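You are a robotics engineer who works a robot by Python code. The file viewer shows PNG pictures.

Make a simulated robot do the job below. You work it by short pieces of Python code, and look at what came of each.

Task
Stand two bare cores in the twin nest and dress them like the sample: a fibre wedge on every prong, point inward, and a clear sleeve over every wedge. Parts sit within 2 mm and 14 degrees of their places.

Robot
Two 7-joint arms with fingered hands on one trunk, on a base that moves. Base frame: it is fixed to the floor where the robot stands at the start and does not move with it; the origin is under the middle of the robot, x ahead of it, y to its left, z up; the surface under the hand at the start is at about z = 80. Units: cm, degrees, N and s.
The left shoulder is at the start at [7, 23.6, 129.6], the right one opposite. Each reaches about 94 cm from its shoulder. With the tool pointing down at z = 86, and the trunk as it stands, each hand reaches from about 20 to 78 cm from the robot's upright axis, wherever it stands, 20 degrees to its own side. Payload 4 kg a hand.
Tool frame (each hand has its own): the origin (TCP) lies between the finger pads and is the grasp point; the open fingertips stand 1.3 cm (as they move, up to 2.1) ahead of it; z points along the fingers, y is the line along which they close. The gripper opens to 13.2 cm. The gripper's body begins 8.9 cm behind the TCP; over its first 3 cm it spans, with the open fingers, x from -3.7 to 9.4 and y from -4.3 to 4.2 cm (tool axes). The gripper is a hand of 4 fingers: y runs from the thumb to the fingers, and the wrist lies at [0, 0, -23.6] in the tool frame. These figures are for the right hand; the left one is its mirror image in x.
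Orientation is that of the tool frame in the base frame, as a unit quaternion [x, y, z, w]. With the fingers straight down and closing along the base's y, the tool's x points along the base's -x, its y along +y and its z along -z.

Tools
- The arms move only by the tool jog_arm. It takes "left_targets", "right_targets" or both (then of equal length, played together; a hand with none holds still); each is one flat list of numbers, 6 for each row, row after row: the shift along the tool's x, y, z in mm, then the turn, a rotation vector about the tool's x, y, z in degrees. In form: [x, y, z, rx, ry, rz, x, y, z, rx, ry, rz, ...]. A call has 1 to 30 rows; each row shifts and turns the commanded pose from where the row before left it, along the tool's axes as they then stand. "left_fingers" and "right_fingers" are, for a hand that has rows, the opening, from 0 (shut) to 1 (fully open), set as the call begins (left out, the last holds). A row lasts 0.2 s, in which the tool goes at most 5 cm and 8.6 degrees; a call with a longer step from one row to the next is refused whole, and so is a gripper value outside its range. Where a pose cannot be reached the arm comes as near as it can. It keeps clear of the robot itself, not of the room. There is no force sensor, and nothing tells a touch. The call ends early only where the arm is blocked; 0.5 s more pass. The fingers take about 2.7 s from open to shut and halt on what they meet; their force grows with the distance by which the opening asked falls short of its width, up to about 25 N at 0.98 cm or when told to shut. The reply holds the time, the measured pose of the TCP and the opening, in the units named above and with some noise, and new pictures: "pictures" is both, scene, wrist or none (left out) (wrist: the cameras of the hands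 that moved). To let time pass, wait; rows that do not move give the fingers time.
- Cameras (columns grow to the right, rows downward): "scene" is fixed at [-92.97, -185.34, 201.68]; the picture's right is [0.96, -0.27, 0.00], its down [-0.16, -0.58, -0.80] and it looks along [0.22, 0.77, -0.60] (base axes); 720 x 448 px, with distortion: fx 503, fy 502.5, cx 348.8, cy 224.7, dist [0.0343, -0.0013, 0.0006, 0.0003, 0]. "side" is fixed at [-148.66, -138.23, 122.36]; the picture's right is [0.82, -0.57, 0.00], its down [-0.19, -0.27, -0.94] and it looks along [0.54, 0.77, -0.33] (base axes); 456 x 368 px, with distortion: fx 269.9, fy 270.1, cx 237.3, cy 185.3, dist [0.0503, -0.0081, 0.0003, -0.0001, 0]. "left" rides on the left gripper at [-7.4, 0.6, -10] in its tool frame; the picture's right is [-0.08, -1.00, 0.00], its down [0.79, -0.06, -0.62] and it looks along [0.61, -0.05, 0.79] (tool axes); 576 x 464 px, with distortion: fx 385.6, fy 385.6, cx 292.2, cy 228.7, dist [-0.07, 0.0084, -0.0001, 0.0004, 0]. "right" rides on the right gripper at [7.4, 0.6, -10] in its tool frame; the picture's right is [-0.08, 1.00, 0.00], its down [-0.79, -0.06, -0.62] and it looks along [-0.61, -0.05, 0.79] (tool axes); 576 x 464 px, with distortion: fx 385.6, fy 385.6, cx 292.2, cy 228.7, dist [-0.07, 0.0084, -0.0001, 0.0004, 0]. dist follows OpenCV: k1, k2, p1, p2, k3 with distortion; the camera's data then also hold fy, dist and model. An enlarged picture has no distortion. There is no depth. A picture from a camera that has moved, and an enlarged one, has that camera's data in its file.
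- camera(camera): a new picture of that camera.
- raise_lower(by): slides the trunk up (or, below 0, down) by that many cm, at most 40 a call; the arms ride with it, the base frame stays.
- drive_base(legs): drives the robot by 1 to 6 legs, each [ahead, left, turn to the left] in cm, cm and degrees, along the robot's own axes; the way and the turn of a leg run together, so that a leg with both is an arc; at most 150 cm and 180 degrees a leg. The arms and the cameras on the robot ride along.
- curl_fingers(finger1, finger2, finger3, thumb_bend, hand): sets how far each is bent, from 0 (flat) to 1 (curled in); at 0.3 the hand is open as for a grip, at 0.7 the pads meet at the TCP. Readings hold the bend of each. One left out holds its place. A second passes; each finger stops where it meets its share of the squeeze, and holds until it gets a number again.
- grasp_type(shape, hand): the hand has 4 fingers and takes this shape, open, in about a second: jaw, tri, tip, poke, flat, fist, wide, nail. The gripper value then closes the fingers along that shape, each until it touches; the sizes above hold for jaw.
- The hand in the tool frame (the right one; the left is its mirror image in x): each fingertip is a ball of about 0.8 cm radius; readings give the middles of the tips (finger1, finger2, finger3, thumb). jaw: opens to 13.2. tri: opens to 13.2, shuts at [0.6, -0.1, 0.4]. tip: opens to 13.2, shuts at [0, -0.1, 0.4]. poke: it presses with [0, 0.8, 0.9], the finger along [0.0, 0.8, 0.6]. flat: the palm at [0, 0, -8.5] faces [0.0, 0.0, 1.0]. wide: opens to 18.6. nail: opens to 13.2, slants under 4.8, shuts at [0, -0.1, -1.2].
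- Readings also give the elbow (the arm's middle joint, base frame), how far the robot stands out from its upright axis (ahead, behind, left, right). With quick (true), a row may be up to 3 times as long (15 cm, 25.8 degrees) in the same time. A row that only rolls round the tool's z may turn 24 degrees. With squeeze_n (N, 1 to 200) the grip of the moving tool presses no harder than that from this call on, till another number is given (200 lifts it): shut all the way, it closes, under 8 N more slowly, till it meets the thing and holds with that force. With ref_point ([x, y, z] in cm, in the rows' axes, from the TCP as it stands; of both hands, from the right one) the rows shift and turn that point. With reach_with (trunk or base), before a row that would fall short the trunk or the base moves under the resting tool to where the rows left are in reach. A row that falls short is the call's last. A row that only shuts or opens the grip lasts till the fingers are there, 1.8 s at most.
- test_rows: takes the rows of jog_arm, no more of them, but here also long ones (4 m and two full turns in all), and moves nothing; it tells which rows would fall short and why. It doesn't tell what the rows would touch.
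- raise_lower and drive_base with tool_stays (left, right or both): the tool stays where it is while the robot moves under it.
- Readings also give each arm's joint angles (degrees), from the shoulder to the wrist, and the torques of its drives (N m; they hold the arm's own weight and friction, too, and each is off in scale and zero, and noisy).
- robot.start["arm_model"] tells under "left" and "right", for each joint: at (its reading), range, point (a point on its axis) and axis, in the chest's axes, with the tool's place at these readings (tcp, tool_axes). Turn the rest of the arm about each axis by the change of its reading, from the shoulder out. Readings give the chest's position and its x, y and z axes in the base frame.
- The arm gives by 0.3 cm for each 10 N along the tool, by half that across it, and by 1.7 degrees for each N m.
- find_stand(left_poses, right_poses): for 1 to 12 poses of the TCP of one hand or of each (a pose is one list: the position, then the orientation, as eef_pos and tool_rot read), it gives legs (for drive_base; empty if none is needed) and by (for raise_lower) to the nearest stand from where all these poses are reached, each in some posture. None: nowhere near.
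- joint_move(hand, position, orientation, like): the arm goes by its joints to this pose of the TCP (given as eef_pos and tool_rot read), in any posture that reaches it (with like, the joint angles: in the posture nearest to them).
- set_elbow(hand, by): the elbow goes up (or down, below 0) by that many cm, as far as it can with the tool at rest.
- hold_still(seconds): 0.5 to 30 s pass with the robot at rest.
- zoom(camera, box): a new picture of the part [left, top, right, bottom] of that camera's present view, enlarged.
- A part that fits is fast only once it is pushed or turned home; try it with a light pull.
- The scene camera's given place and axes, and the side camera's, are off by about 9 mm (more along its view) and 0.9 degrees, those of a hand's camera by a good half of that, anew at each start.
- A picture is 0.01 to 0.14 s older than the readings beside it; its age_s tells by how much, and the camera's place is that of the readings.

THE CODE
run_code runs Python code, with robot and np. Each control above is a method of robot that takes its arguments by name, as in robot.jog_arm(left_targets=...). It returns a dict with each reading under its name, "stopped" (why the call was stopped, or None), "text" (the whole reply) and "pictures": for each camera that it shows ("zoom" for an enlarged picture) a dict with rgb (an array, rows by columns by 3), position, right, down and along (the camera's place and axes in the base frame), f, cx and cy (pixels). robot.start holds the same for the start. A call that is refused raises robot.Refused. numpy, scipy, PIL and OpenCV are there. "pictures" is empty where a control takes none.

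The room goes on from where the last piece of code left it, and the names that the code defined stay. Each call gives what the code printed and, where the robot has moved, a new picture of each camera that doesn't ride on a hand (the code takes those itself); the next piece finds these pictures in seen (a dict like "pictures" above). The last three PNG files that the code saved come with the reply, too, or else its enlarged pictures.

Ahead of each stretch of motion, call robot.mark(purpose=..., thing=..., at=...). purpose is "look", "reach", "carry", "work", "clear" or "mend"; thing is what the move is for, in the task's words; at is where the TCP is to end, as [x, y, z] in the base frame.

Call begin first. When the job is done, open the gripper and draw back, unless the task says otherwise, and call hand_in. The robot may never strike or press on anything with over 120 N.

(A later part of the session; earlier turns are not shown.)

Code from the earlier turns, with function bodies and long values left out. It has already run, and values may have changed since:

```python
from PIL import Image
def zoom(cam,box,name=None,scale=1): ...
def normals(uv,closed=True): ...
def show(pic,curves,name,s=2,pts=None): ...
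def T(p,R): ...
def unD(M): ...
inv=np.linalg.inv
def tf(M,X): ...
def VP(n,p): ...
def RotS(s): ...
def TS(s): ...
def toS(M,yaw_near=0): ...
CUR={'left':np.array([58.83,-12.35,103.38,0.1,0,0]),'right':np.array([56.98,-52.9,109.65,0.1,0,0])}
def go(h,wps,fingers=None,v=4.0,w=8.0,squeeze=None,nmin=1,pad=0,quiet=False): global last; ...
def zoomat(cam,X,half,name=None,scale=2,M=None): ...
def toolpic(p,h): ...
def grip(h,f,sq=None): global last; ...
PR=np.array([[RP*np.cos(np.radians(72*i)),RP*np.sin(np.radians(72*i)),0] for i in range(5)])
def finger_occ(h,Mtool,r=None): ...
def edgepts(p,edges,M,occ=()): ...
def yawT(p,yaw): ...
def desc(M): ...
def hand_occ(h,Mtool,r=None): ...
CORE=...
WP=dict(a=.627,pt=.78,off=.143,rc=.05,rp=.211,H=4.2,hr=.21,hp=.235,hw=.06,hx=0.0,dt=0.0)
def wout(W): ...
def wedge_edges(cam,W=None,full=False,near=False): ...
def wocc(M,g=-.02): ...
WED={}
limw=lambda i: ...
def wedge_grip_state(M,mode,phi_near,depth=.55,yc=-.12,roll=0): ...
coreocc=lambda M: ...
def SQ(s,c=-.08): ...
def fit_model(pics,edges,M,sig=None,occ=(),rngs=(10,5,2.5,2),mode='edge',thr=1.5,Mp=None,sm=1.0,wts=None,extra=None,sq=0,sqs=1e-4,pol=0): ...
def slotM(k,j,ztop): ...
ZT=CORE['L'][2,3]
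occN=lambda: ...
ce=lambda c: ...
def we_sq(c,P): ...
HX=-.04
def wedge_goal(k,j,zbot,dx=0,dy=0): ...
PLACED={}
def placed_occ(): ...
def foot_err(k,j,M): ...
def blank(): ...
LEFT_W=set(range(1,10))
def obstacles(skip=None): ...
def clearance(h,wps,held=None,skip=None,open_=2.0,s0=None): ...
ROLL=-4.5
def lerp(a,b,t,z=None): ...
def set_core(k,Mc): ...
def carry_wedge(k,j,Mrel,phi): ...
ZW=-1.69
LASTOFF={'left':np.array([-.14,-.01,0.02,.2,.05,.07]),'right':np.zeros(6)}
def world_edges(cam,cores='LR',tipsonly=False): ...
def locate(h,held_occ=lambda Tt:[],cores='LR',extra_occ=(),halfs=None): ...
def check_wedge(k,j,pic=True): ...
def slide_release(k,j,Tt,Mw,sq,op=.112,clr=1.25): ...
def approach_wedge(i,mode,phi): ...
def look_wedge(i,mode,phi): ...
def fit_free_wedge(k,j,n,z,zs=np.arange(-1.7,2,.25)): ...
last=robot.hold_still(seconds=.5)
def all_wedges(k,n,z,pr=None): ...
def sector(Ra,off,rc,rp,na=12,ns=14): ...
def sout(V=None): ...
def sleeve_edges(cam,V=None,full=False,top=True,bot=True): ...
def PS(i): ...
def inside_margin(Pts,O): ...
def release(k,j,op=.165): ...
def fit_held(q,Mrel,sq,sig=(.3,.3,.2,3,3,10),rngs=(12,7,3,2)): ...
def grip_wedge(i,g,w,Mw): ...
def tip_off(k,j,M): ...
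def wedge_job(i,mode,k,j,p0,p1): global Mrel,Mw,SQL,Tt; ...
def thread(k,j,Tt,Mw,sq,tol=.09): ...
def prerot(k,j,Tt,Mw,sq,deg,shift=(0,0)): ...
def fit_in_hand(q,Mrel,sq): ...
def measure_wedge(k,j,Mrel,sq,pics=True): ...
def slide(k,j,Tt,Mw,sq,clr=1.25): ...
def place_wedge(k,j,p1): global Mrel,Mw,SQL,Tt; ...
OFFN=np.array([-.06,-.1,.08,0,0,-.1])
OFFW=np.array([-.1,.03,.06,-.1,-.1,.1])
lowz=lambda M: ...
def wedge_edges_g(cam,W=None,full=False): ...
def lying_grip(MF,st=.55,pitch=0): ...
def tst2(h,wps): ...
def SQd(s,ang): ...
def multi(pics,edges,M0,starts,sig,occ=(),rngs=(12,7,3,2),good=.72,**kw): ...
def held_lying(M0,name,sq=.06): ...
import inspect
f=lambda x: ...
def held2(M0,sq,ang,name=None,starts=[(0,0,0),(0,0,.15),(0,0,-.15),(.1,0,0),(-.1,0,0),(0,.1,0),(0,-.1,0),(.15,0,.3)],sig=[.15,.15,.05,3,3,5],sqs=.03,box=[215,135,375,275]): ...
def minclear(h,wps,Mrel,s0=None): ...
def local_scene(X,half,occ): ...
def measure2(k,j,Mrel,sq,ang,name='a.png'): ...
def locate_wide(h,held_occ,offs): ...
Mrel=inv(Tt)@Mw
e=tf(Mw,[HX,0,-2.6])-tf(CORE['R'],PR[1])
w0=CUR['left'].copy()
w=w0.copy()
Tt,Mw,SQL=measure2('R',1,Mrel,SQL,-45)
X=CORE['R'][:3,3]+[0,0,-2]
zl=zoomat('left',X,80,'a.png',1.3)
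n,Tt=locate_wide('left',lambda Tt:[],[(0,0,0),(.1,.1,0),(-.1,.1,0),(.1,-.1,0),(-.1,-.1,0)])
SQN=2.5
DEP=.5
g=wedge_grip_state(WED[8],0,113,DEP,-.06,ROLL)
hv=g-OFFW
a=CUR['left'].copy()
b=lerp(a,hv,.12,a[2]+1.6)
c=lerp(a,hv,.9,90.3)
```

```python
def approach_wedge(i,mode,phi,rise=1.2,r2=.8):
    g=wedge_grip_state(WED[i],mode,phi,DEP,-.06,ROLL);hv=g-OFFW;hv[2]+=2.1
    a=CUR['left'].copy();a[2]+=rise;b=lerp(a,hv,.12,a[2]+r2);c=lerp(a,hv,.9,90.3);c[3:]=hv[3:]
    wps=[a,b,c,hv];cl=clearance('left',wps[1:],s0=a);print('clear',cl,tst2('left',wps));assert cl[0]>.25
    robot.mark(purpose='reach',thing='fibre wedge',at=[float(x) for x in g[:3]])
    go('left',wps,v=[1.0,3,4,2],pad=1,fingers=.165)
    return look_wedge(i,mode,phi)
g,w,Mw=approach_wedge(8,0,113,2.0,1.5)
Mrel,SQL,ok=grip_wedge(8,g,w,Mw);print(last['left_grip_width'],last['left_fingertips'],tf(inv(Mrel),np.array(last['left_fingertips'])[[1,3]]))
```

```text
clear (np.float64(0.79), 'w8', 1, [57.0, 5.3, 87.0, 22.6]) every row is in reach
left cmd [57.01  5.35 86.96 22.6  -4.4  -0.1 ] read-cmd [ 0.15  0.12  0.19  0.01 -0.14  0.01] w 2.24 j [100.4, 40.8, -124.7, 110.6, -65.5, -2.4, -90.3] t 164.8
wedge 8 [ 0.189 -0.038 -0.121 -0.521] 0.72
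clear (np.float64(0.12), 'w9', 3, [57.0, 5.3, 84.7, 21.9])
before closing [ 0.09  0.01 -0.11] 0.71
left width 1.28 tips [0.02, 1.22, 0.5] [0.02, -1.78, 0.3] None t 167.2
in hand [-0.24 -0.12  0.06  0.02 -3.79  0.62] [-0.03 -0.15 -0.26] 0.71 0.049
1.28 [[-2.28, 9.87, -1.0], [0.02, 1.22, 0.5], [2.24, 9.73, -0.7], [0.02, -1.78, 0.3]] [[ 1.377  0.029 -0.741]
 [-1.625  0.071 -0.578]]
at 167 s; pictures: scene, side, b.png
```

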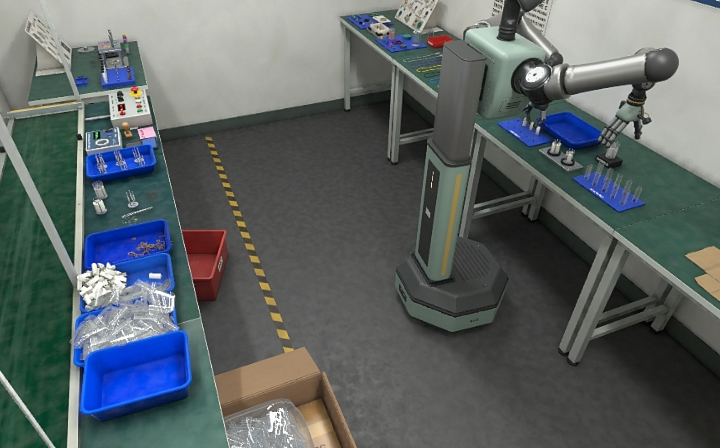

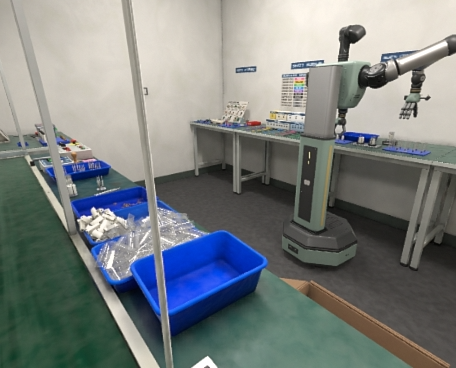

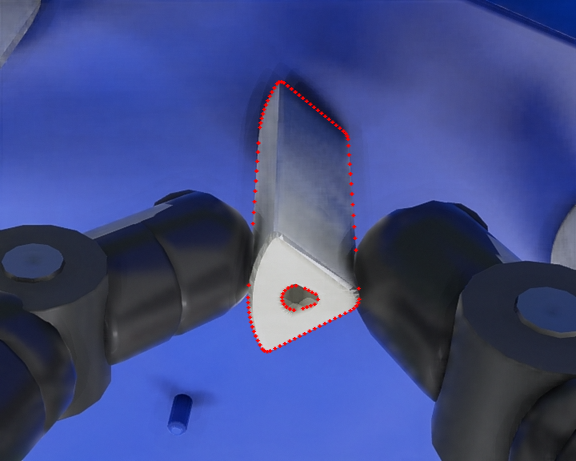

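```python
def carry_wedge(k,j,Mrel,phi):
    tg=toS(wedge_goal(k,j,ZT+.9)@inv(Mrel),phi-90)-OFFN
    a=CUR['left'].copy();a[2]+=2.2;b=lerp(a,tg,.04,90.6);c=lerp(a,tg,.3,93.0);d=lerp(a,tg,.92,tg[2]+.8);d[3:]=tg[3:]
    wps=[a,b,c,d,tg];cl=clearance('left',wps[1:-1],held=4.0,s0=a);print('clear',cl);assert cl[0]>.25
    robot.mark(purpose='carry',thing='fibre wedge',at=[float(tg[0]),float(tg[1]),float(tg[2]-3)])
    go('left',wps,v=[.8,2.5,3,3,1],pad=1)
q=toolpic(zoom('left',[215,115,375,285]),'left');M2,info=fit_held(q,Mrel,.08);print(info,unD(inv(Mrel)@M2))
if info['inl']>.55: Mrel=M2
LASTOFF['left']=OFFN.copy()
carry_wedge('R',2,Mrel,166)
q=toolpic(zoom('left',[215,115,375,285]),'left');M2,info=fit_held(q,Mrel,.1,sig=(.1,.1,.1,3,3,5));print(info,unD(inv(Mrel)@M2))
if info['inl']>.55: Mrel=M2;SQL=info['sq']
Tt,Mw,SQL=measure_wedge('R',2,Mrel,SQL)
```

```text
{'med': 0.11, 'inl': 0.73, 'n': 81, 'per': [0.73], 'sq': 0.048} [-0.001  0.006 -0.008 -0.013 -0.01  -0.113]
clear (np.float64(0.74), 'coreL', 10, [55.1, -14.3, 93.3, 57.0])
left cmd [ 54.   -26.42  92.73  75.25  -0.7    0.05] read-cmd [-0.    0.13 -0.   -0.12  0.04 -0.12] w 0.96 j [100.2, -1.1, -109.8, 97.6, -69.0, 8.0, -6.6] t 171.8
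{'med': 0.1, 'inl': 0.82, 'n': 83, 'per': [0.82], 'sq': 0.12} [ 0.06  -0.022 -0.    -0.094  2.813  0.37 ]
R95 fit 0.56 314 tool-cmd [ 0.05 -0.16 -0.11  0.03  0.21 -0.22]
core moved [-0.004 -0.035  0.     0.312] 0.38
L96 fit 0.56 163 tool-cmd [-0.09 -0.01  0.09 -0.07  0.02 -0.22]
  left   foot [-0.077 -0.153  0.919] yaw,lean [0.  2.8 0.2] [0.81] 0.121
  stereo foot [-0.079 -0.154  0.922] yaw,lean [0.2 2.9 0.2] [0.72, 0.18] 0.121
  slip [ 0.   -0.   -0.    0.01 -0.    0.06]
at 172 s; pictures: scene, side, a.png
```

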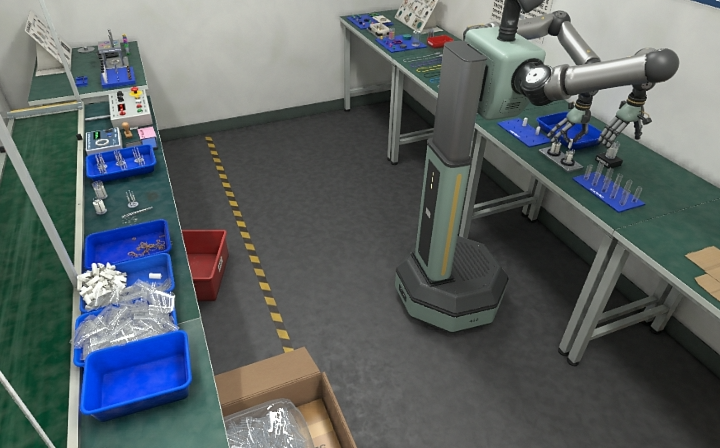

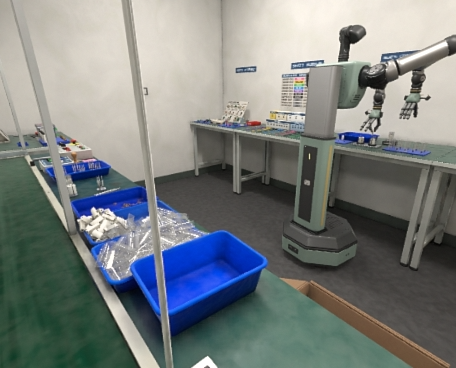

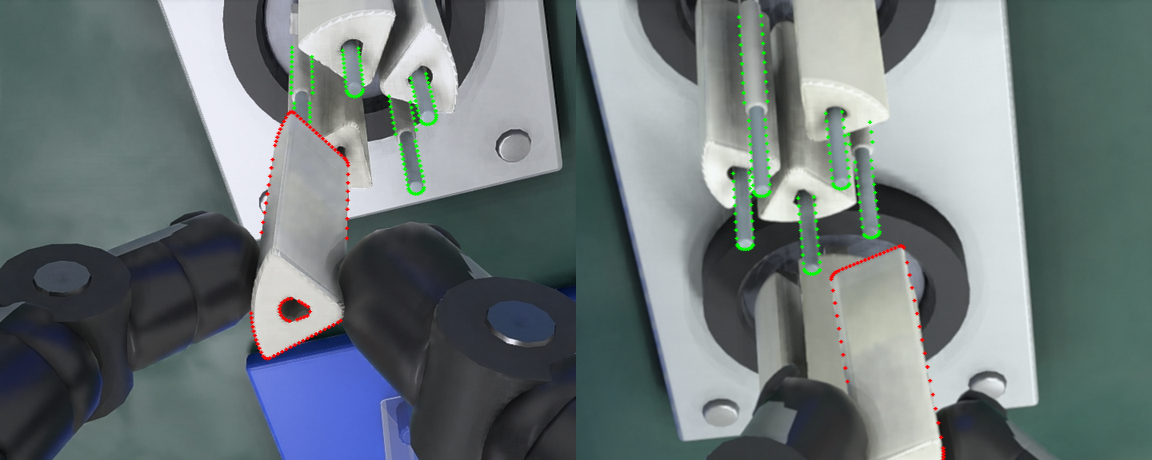

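```python
set_core('R',T([.004,.025,0],np.eye(3))@CORE['R']@yawT([0,0,0],-.3))
src=inspect.getsource(measure_wedge).replace("ic['inl']>.35 and (np.abs(dc[:2]).max()>.025 or abs(dc[3])>.5)","ic['inl']>.4 and (np.abs(dc[:2]).max()>.045 or abs(dc[3])>.8)")
exec(src)
ok,Tt,Mw,SQL=thread('R',2,Tt,Mw,SQL,tol=.1)
if ok: Tt,Mw,SQL=slide('R',2,Tt,Mw,SQL);tip_off('R',2,Mw)
```

```text
R97 fit 0.55 270 tool-cmd [ 0.04 -0.18 -0.13  0.03  0.21 -0.26]
L98 fit 0.68 187 tool-cmd [-0.09 -0.06  0.12  0.16 -0.11  0.05]
  left   foot [-0.014  0.069  0.271] yaw,lean [ 0.4 -0.1 -0.3] [0.88] 0.12
  stereo foot [-0.015  0.058  0.289] yaw,lean [ 0.5  0.3 -0.1] [0.6, 0.45] 0.122
  slip [ 0.    0.   -0.01  0.    0.05  0.15]
R99 fit 0.53 247 tool-cmd [ 0.05 -0.18 -0.11  0.02  0.19 -0.25]
L100 fit 0.61 164 tool-cmd [-0.08 -0.04  0.16  0.06 -0.06  0.1 ]
  left   foot [-0.016  0.01  -0.417] yaw,lean [ 0.3 -0.  -0.3] [0.88] 0.12
  stereo foot [-0.015  0.007 -0.409] yaw,lean [-0.1 -0.  -0.3] [0.77, 0.53] 0.119
  slip [ 0.    0.   -0.01 -0.03  0.03  0.  ]
THREADED [ 0.013 -0.014  0.   ] -0.4170989001260579
R101 fit 0.52 195 tool-cmd [ 0.05 -0.16 -0.08 -0.03  0.17 -0.2 ]
L102 fit 0.65 141 tool-cmd [-0.05 -0.02  0.14  0.14 -0.04  0.08]
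  left   foot [-0.012 -0.008 -2.114] yaw,lean [ 0.3 -0.2 -0.4] [0.85] 0.12
  stereo foot [-0.012 -0.019 -2.09 ] yaw,lean [ 0.2 -0.2 -0.5] [0.79, 0.49] 0.12
  slip [-0.   -0.01  0.01  0.16 -0.23 -0.15]
at tip level [-0.02  -0.032] foot [-0.012 -0.016 -2.067] top [-0.027 -0.046  1.875] yaw 0.211
at 176 s; pictures: scene, side, a.png
```

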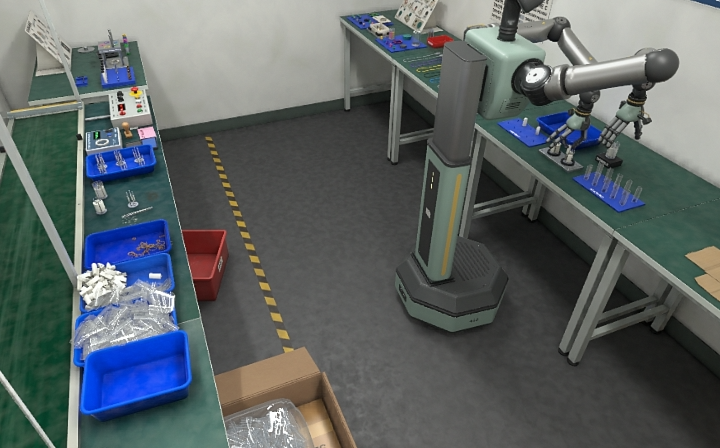

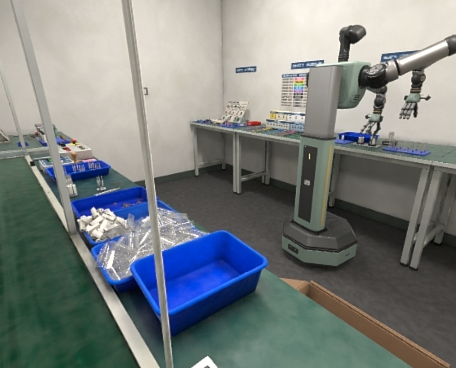

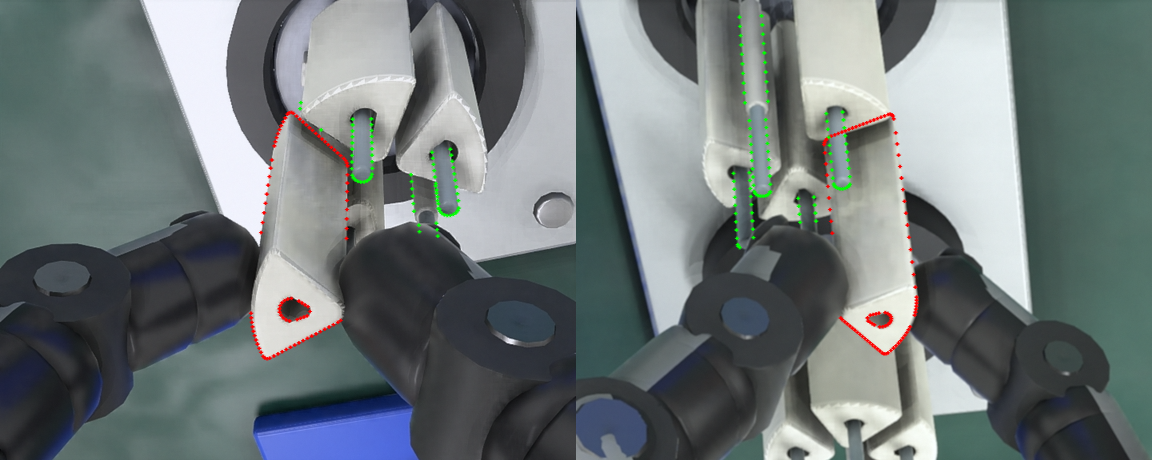

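```python
release('R',2)
```

```text
left width 2.09 tips [-0.04, 1.84, 0.55] [-0.06, -1.94, 0.37] None t 177.4
L103 fit 0.64 118 tool-cmd [-0.05 -0.01  0.12  0.1  -0.01  0.1 ]
  core [-0.   -0.01 -0.02  0.06 -0.02  0.23] 0.64
SEATED ('R', 2) [ 0.01  0.04 -1.8  -3.   -0.04 -0.48] 0.76
at 177 s; pictures: scene, side, c.png
```

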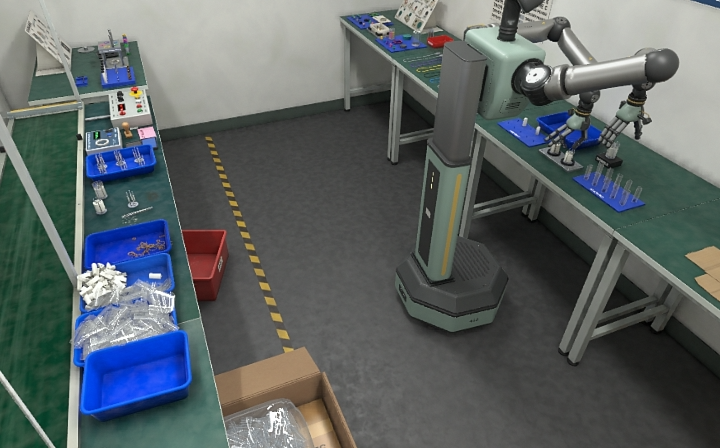

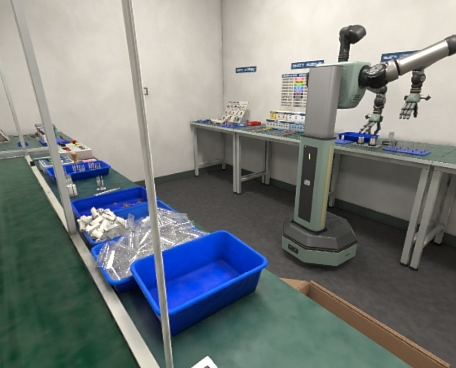

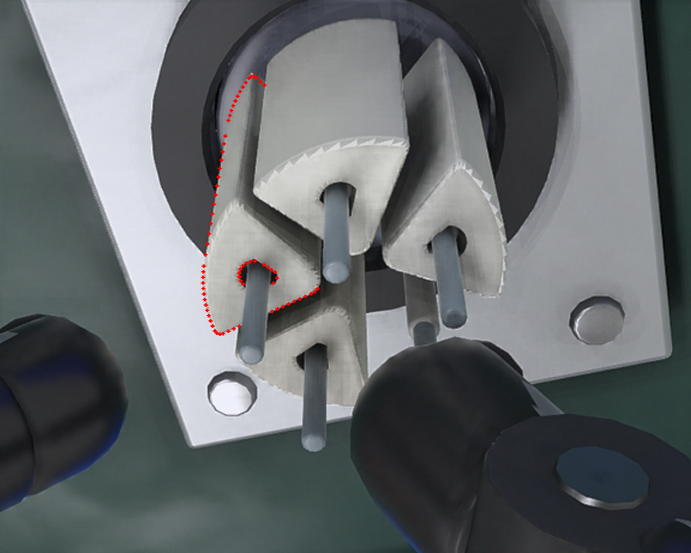

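```python
def grip_wedge(i,g,w,Mw):
    w0=w.copy();w0[2]+=1.2
    cl=clearance('left',[w0,w],skip=('w',i));print('clear',cl);assert cl[0]>.1
    go('left',[w0,w],v=.9,quiet=True)
    Mrel=inv(TS(g))@Mw;q=toolpic(zoom('left',[215,115,375,285]),'left')
    M1,info=fit_held(q,Mrel,0,sig=(.3,.3,.2,.3,.3,3));d=M1[:3,3]-Mrel[:3,3];print('before closing',d.round(2),info['inl'])
    if info['inl']>.55 and (abs(d[0])>.13 or abs(d[1])>.2 or abs(d[2])>.22):
        w=CUR['left'].copy();w[:3]+=RotS(w).apply(d*.85);go('left',[w],v=.3,quiet=True)
    elif info['inl']>.55: Mrel=M1
    grip('left',0,SQN)
    for _ in range(2):
        if last['left_grip_width']>1.15: 
            globals()['last']=robot.hold_still(seconds=.5);print('width',last['left_grip_width'])
    q=toolpic(zoom('left',[215,115,375,285]),'left')
    M2,info=fit_held(q,Mrel,.1);print('in hand',unD(inv(Mrel)@M2).round(2),M2[:3,3].round(2),info['inl'],info['sq'],tf(inv(M2),np.array(last['left_fingertips'])[[1,3]]).round(2).tolist())
    show(q,[edgepts(q,wedge_edges,M2@SQ(info['sq']),finger_occ('left',np.eye(4)))],'b.png',1)
    LEFT_W.discard(i);return M2,info['sq'],info['inl']
def to_slot(k,j,phi):
    global Mrel,SQL,Tt,Mw
    LASTOFF['left']=OFFN.copy()
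    carry_wedge(k,j,Mrel,phi)
    q=toolpic(zoom('left',[215,115,375,285]),'left');M2,info=fit_held(q,Mrel,.11,sig=(.1,.1,.1,3,3,5));print(info,unD(inv(Mrel)@M2))
    if info['inl']>.55: Mrel=M2;SQL=info['sq']
    Tt,Mw,SQL=measure_wedge(k,j,Mrel,SQL)
g,w,Mw=approach_wedge(7,0,237)
Mrel,SQL,ok=grip_wedge(7,g,w,Mw);assert ok>.5 and SQL>.05
to_slot('R',4,310)
```

```text
clear (np.float64(0.76), 'w7', 1, [56.5, 10.4, 87.0, 147.5]) every row is in reach
left cmd [ 56.51  10.42  86.96 147.55  -4.4   -0.1 ] read-cmd [ 0.21  0.11  0.04  0.01 -0.26 -0.33] w 2.09 j [96.1, 55.4, -118.6, 108.7, -65.3, 0.2, 19.1] t 181.6
wedge 7 [0.167 0.13  0.136 5.103] 0.89
clear (np.float64(1.36), 'w9', 7, [56.4, 10.5, 84.8, 152.6])
before closing [0.01 0.02 0.16] 0.9
left width 0.94 tips [0.0, 1.22, 0.45] [0.0, -1.45, 0.3] None t 183.9
in hand [-0.17  0.01  0.13  0.12 -2.32  1.84] [ 0.01 -0.06 -0.06] 0.76 0.084 [[1.3, -0.06, -0.46], [-1.38, 0.03, -0.41]]
clear (np.float64(0.88), 'coreL', 10, [56.2, -14.5, 93.4, 198.5])
left cmd [ 56.1  -27.7   92.92 218.04  -2.15  -0.32] read-cmd [-0.05  0.17  0.11 -0.12  0.13 -0.14] w 0.88 j [98.4, -1.0, -108.2, 94.0, -69.4, 5.9, 132.8] t 189.0
{'med': 0.18, 'inl': 0.69, 'n': 75, 'per': [0.69], 'sq': 0.136} [ 0.011 -0.018  0.079  0.074  1.484  0.409]
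R105 fit 0.51 250 tool-cmd [ 0.06 -0.16 -0.1   0.    0.17 -0.2 ]
L106 fit 0.32 174 tool-cmd [-0.01 -0.05  0.1  -0.22 -0.16  0.41]
  left   foot [-0.083  0.056  1.063] yaw,lean [ 0.   1.3 -0.8] [0.68] 0.139
  stereo foot [-0.084  0.07   1.038] yaw,lean [ 0.2  1.3 -0.7] [0.61, 0.24] 0.139
  slip [-0.   -0.05  0.06  0.25 -0.05 -0.19]
at 189 s; pictures: scene, side, b.png, a.png
```

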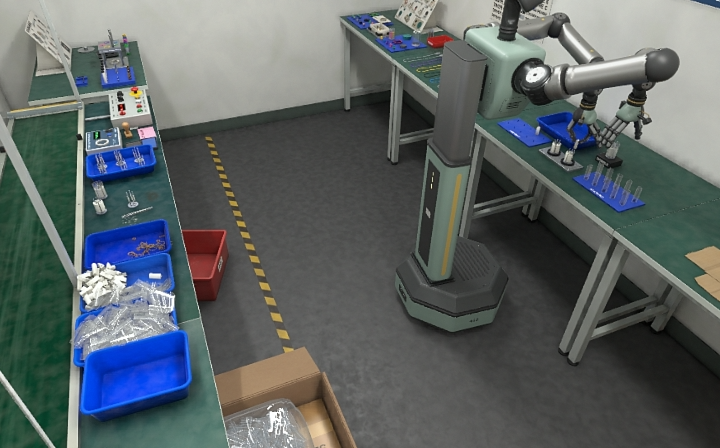

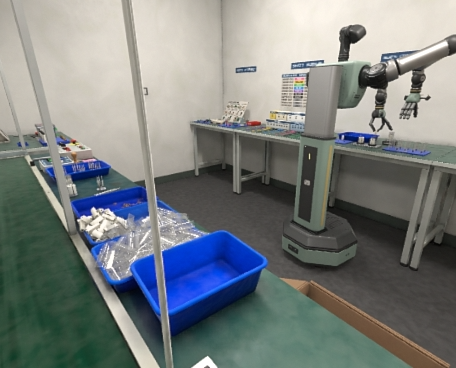

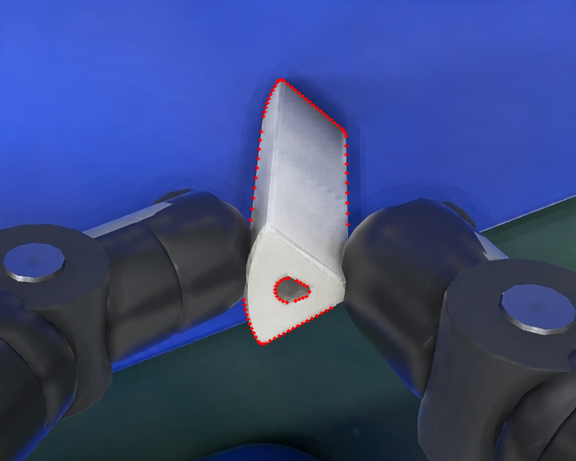

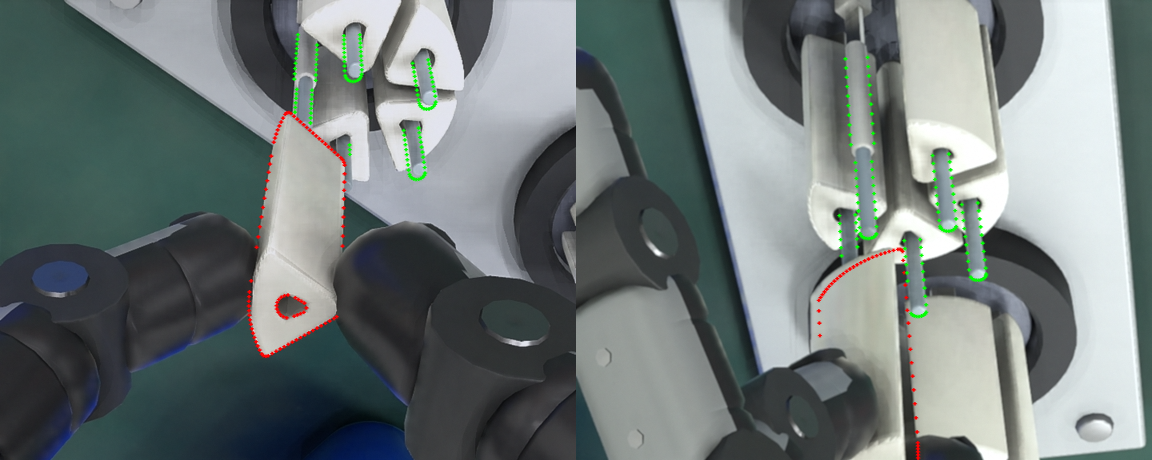

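```python
Mrel=inv(Tt)@Mw
n,Tt=locate_wide('left',lambda Tt:[wocc(Tt@Mrel,.1)],[(x,y,0) for x in(-.15,0,.15) for y in(-.15,0,.15)])
Tt,Mw,SQL=measure_wedge('R',4,Mrel,SQL)
```

```text
L107 {'med': 0.25, 'inl': 0.64, 'n': 400, 'per': [0.64, 0.64], 'sq': 0.0} [ 0.11 -0.02  0.1  -0.2   0.12 -0.17] [0.45, 0.25, 0.16, 0.61, 0.63, 0.6, 0.2, 0.64, 0.62]
R108 fit 0.54 260 tool-cmd [ 0.06 -0.16 -0.1   0.01  0.18 -0.2 ]
L109 fit 0.55 293 tool-cmd [ 0.12 -0.03  0.09 -0.23  0.16 -0.17]
  left   foot [-0.043  0.131  1.049] yaw,lean [ 0.3  1.6 -0.2] [0.67] 0.138
  stereo foot [-0.043  0.181  0.949] yaw,lean [0.2 1.6 0.2] [0.57, 0.65] 0.134
  slip [ 0.    0.01 -0.01 -0.02  0.03  0.29]
at 189 s; pictures: a.png
```

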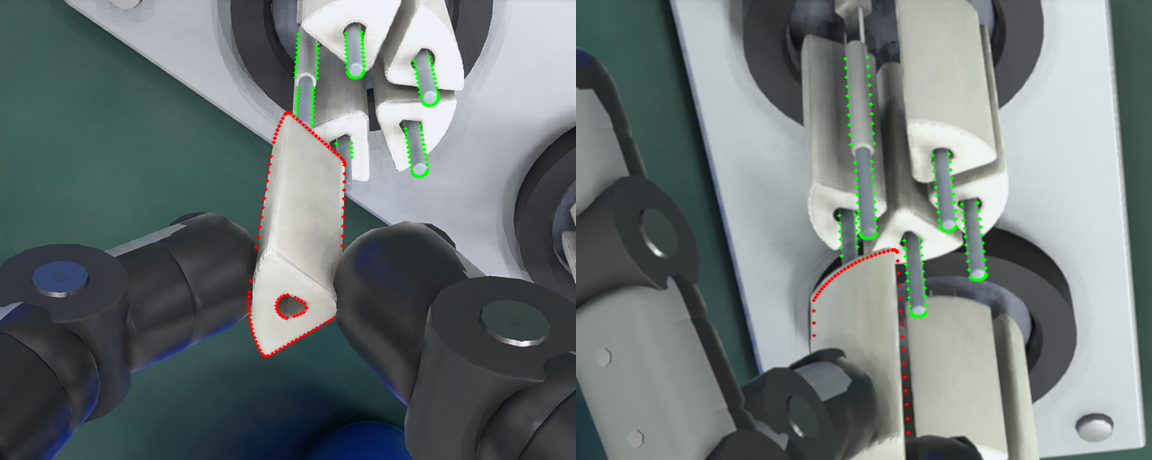

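```python
ok,Tt,Mw,SQL=thread('R',4,Tt,Mw,SQL,tol=.1)
if ok: Tt,Mw,SQL=slide('R',4,Tt,Mw,SQL);tip_off('R',4,Mw)
def rot2(a): a=np.radians(a);return np.array([[np.cos(a),-np.sin(a)],[np.sin(a),np.cos(a)]])
def wpoly(j,yaw,d=(0,0),O=None):
    O=wout(WP) if O is None else O
    return ((O-[HX,0])@rot2(yaw).T+d+[1.15,0])@rot2(72*j).T
def gap2(A,B):
    g=-9
    for P,Q in((A,B),(B,A)):
        n=normals(P);n*=np.sign((n*(P-P.mean(0))).sum(1))[:,None];g=max(g,((Q@n.T).min(0)-(P@n.T).max(0)).max())
    return g
for th in(0,5,10,15,20,25):
    A=wpoly(4,th);ys=np.arange(-14,10,.5);gs=np.array([gap2(A,wpoly(0,y)) for y in ys]);y3=np.array([gap2(A,wpoly(3,y)) for y in ys])
    print(th,'R0 free from',ys[gs>0].min() if (gs>0).any() else None,'gap now',round(gap2(A,wpoly(0,-11.6,(.02,-.03))),3),'R3 gap',round(gap2(A,wpoly(3,.5)),3))
```

```text
R110 fit 0.51 248 tool-cmd [ 0.06 -0.14 -0.09  0.02  0.18 -0.18]
L111 fit 0.58 277 tool-cmd [ 0.09  0.06  0.03  0.02  0.24 -0.21]
  left   foot [-0.089  0.089  0.117] yaw,lean [0.6 0.3 0.1] [0.71] 0.136
  stereo foot [-0.086  0.12   0.063] yaw,lean [0.5 0.2 0.2] [0.64, 0.5] 0.133
  slip [ 0.01  0.09 -0.11 -0.16  0.13  0.28]
R112 fit 0.54 261 tool-cmd [ 0.07 -0.15 -0.11  0.03  0.16 -0.21]
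L113 fit 0.59 281 tool-cmd [ 0.13  0.1   0.13  0.05  0.26 -0.22]
  left   foot [-0.026  0.073  0.224] yaw,lean [0.9 0.3 0.2] [0.77] 0.135
  stereo foot [-0.023  0.076  0.203] yaw,lean [0.1 0.2 0.4] [0.61, 0.39] 0.134
  slip [ 0.   -0.    0.01 -0.03  0.07  0.3 ]
R114 fit 0.54 260 tool-cmd [ 0.07 -0.14 -0.09  0.03  0.17 -0.17]
L115 fit 0.52 261 tool-cmd [ 0.16 -0.01  0.16  0.01  0.24 -0.24]
  left   foot [ 0.086 -0.024 -0.416] yaw,lean [0.8 0.3 0.3] [0.75] 0.136
  stereo foot [ 0.092  0.003 -0.458] yaw,lean [0.1 0.1 0.4] [0.64, 0.43] 0.134
  slip [ 0.   -0.    0.01 -0.05 -0.    0.02]
THREADED [ 0.037 -0.081  0.   ] -0.41598302819076327
R116 fit 0.48 230 tool-cmd [ 0.1  -0.13 -0.07  0.04  0.17 -0.18]
L117 fit 0.48 196 tool-cmd [ 0.26  0.01  0.17  0.04  0.58 -0.42]
  left   foot [ 0.023 -0.    -2.216] yaw,lean [0.9 0.8 1.4] [0.75] 0.136
  stereo foot [ 0.023 -0.025 -2.172] yaw,lean [0.6 0.8 1.3] [0.66, 0.54] 0.139
  slip [-0.   -0.02  0.04 -0.85  0.14 -0.15]
at tip level [0.052 0.033] foot [ 0.024 -0.017 -2.155] top [0.076 0.075 1.786] yaw 0.703
0 R0 free from -14.0 gap now 0.12 R3 gap 0.273
5 R0 free from -14.0 gap now 0.057 R3 gap 0.248
10 R0 free from -12.0 gap now -0.007 R3 gap 0.214
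15 R0 free from -7.5 gap now -0.056 R3 gap 0.183
20 R0 free from -3.5 gap now -0.097 R3 gap 0.156
25 R0 free from 1.0 gap now -0.131 R3 gap 0.131
at 194 s; pictures: scene, side, a.png
```

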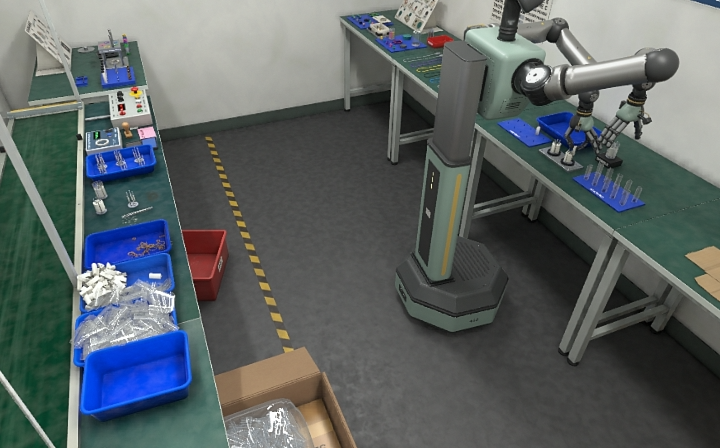

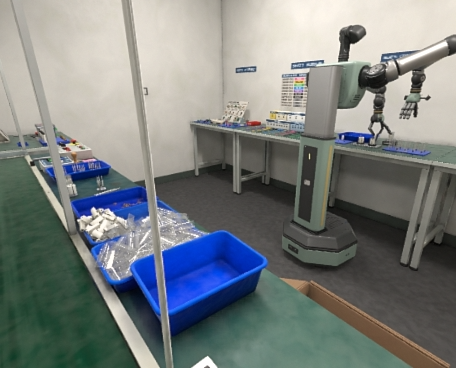

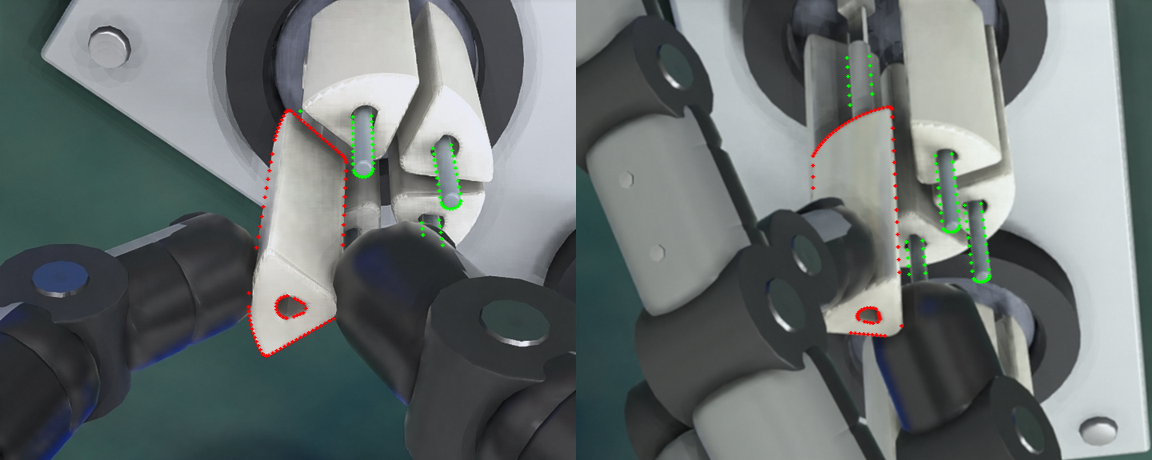

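```python
def about_prong(k,j,Tt,deg,shift=(0,0,0)):
    c=tf(CORE[k],PR[j]);G=T(np.array(shift,float),np.eye(3))@yawT(c,deg)@T(-c,np.eye(3))
    return toS(TS(CUR['left'])@inv(Tt)@G@Tt,CUR['left'][3]+deg)
Mrel=inv(Tt)@Mw
xo,_=tip_off('R',4,Mw);sh=-slotM('R',4,ZT)[:3,:3]@np.r_[xo*.6,0]
ws=[about_prong('R',4,Tt,d,sh) for d in(8,16,24)];print(tst2('left',ws),clearance('left',ws,skip=('c','R')))
robot.mark(purpose='work',thing='fibre wedge',at=[float(x) for x in ws[-1][:3]])
back=about_prong('R',4,Tt,0,sh)
go('left',ws,v=.4,w=5,pad=1)
zl=zoomat('left',CORE['R'][:3,3]+[0,0,-2],80,'a.png',1.3);zr=zoomat('right',CORE['R'][:3,3]+[0,0,-2],52,'b.png',1.3)
```

```text
at tip level [0.052 0.033] foot [ 0.024 -0.017 -2.155] top [0.076 0.075 1.786] yaw 0.703
every row is in reach (np.float64(2.74), 's6', 4, [55.9, -27.8, 89.7, 218.7])
left cmd [ 55.87 -27.73  89.67 241.77  -3.9   -0.77] read-cmd [ 0.13  0.18 -0.01 -0.27  0.04  0.08] w 0.88 j [93.8, -0.4, -107.6, 94.6, -69.8, -1.2, 156.3] t 195.9
at 196 s; pictures: scene, side, a.png, b.png
```

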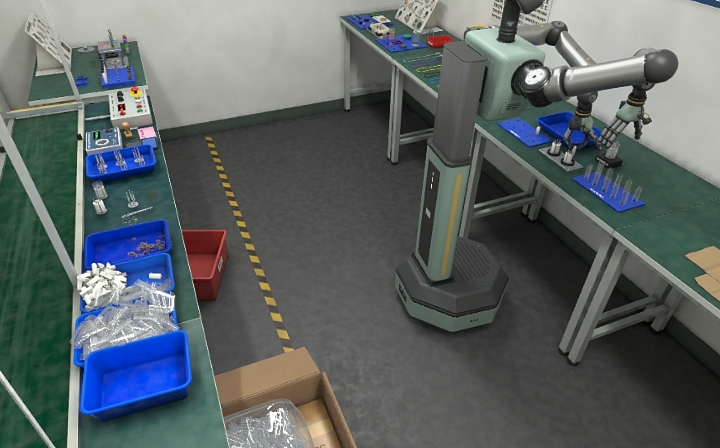

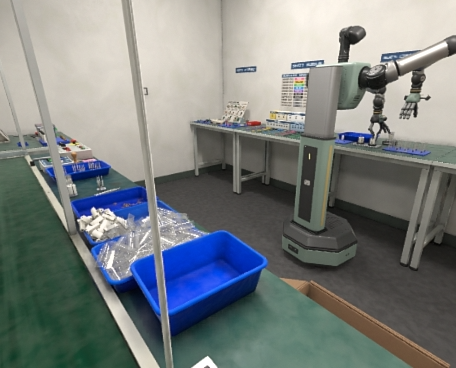

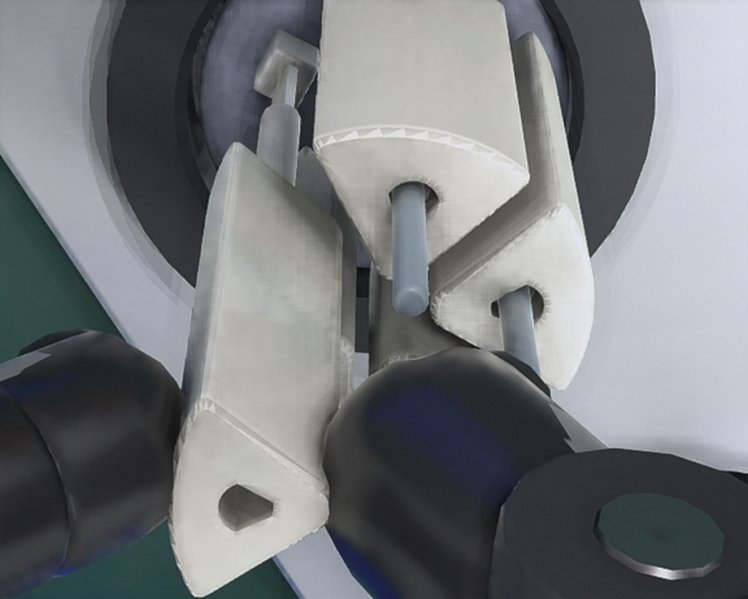

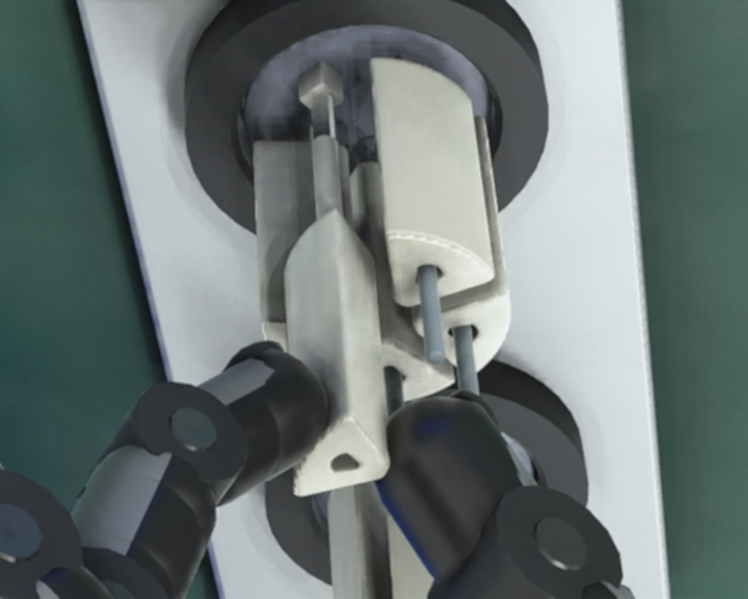

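```python
def fit_wedge_multi(k,j,pics,occ,yaws=(-12,-6,0,6,12),name=None):
    M0=slotM(k,j,ZT+ZW)@T([-HX,0,0],np.eye(3));best=None
    oc=list(occ)+[wocc(M) for q,M in PLACED.items() if q!=(k,j)]+[('cap',tf(CORE[k],c),tf(CORE[k],c+[0,0,-1.6]),.16) for c in PR]+[o for i,o in enumerate(coreocc(CORE[k])) if i!=j]
    for dy in yaws:
        M,info=fit_model(pics,wedge_edges,M0@T([HX,0,0],np.eye(3))@yawT([0,0,0],dy)@T([-HX,0,0],np.eye(3)),Mp=M0,sig=[.03,.03,.03,.5,.5,12],occ=oc,rngs=(7,4,2),thr=1)
        if best is None or info['inl']>best[1]['inl']: best=M,info
    M,info=best;d=desc(inv(slotM(k,j,ZT))@M@T([HX,0,0],np.eye(3)));print((k,j),d.round(2),info['per'],info['n'])
    if name: Image.fromarray(np.hstack([show(p,[edgepts(p,wedge_edges,M,oc)],None,1.3)[:580] for p in pics])).save(name)
    return M,d,info
Tt=TS(CUR['left']+LASTOFF['left']);lo=hand_occ('left',Tt)+[wocc(Tt@Mrel,.05)]
nr,_=locate('right',cores='',extra_occ=lo);p3=VP(nr,zr);p3['sm']=1.4
Mc,ic=fit_model([p3],ce,CORE['R'],sig=[.05,.05,.002,.5,.5,1.5],occ=lo+placed_occ(),rngs=(8,4,2));print(desc(Mc)-desc(CORE['R']),ic)
fit_wedge_multi('R',0,[p3],lo,name='a.png')
```

```text
R118 fit 0.53 257 tool-cmd [ 0.07 -0.14 -0.11  0.    0.12 -0.2 ]
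[-0.03   0.031  0.    -0.125  0.147  0.088] {'med': 0.32, 'inl': 0.35, 'n': 22, 'per': [0.35], 'sq': -0.0}
('R', 0) [-0.05  0.04 -1.67  7.45 -0.12 -0.62] [0.61] 28
at 196 s; pictures: a.png
```

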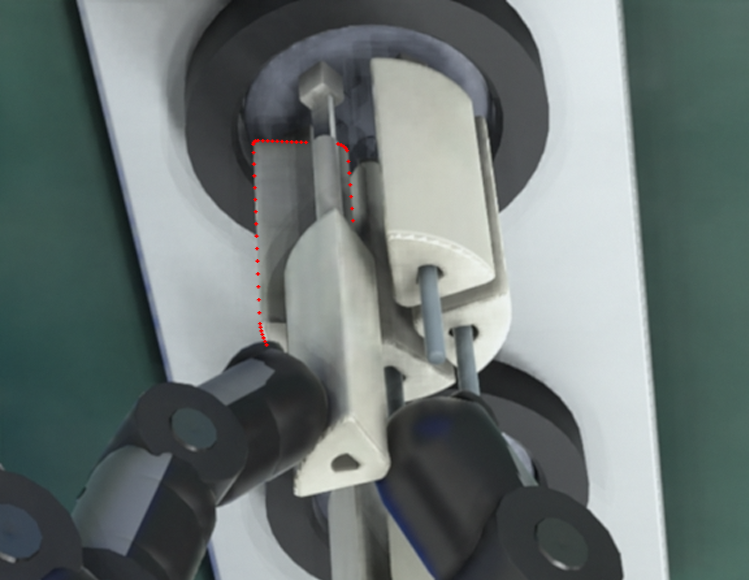

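```python
M,d,info=fit_wedge_multi('R',0,[p3],lo);PLACED[('R',0)]=M
go('left',[back],v=.4,w=6,pad=1)
Tt,Mw,SQL=measure_wedge('R',4,Mrel,SQL);tip_off('R',4,Mw)
```

```text
('R', 0) [-0.05  0.04 -1.67  7.45 -0.12 -0.62] [0.61] 28
left cmd [ 55.85 -27.8   89.67 217.76  -3.78  -0.5 ] read-cmd [ 0.12  0.25 -0.07  0.05  0.12 -0.15] w 0.88 j [95.5, -0.5, -109.7, 94.3, -66.7, 1.9, 132.4] t 197.8
R119 fit 0.54 258 tool-cmd [ 0.06 -0.15 -0.09  0.01  0.19 -0.18]
L120 fit 0.43 173 tool-cmd [ 0.23  0.01  0.08  0.48  0.43 -0.38]
  left   foot [-0.003 -0.006 -2.276] yaw,lean [1.  0.4 0.4] [0.74] 0.136
  stereo foot [ 0.001 -0.01  -2.259] yaw,lean [0.5 0.3 0.2] [0.59, 0.68] 0.136
  slip [-0.   -0.01  0.01  0.86 -0.21 -0.16]
at tip level [0.013 0.011] foot [-0.003 -0.006 -2.246] top [0.025 0.024 1.696] yaw 0.992
at 198 s; pictures: scene, side, a.png
```

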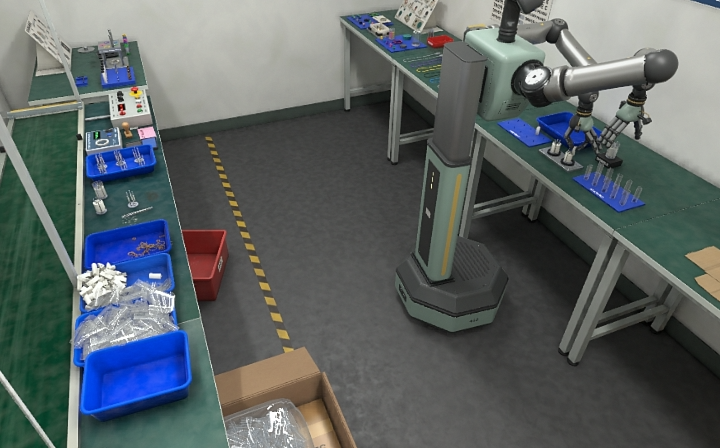

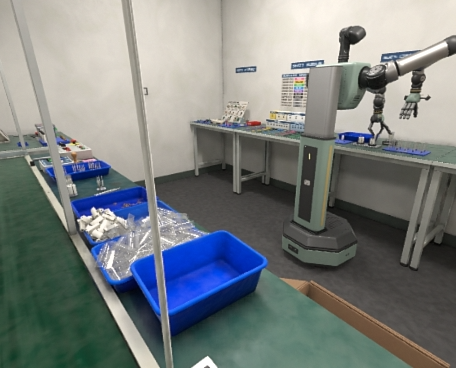

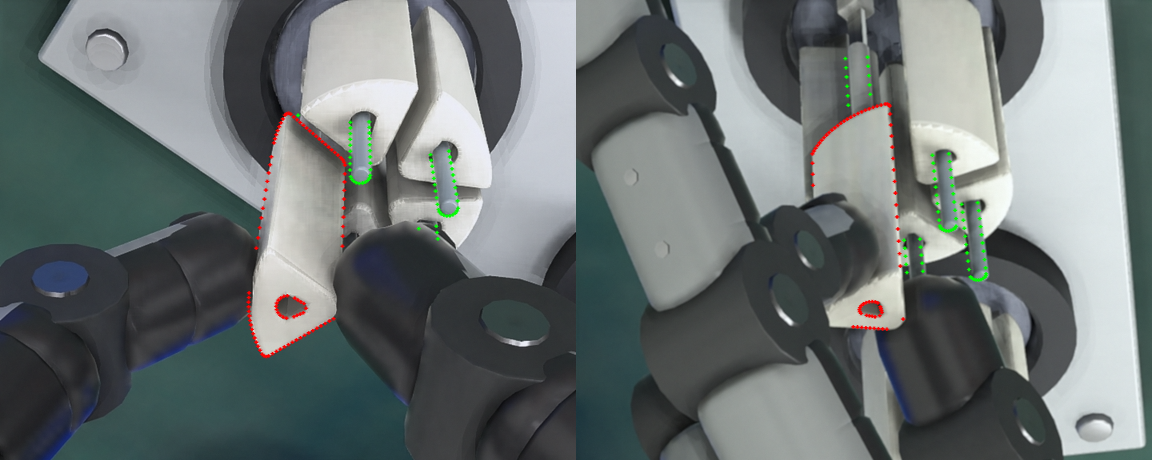

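```python
release('R',4)
```

```text
left width 2.03 tips [-0.02, 1.91, 0.67] [0.06, -2.04, 0.46] None t 199.5
L121 fit 0.52 160 tool-cmd [ 0.15  0.02  0.1   0.08  0.04 -0.14]
  core [-0.06  0.04 -0.01  0.13 -0.39 -0.2 ] 0.65
SEATED ('R', 4) [-0.01  0.02 -1.81  2.86 -0.01  0.53] 0.81
at 200 s; pictures: scene, side, c.png
```

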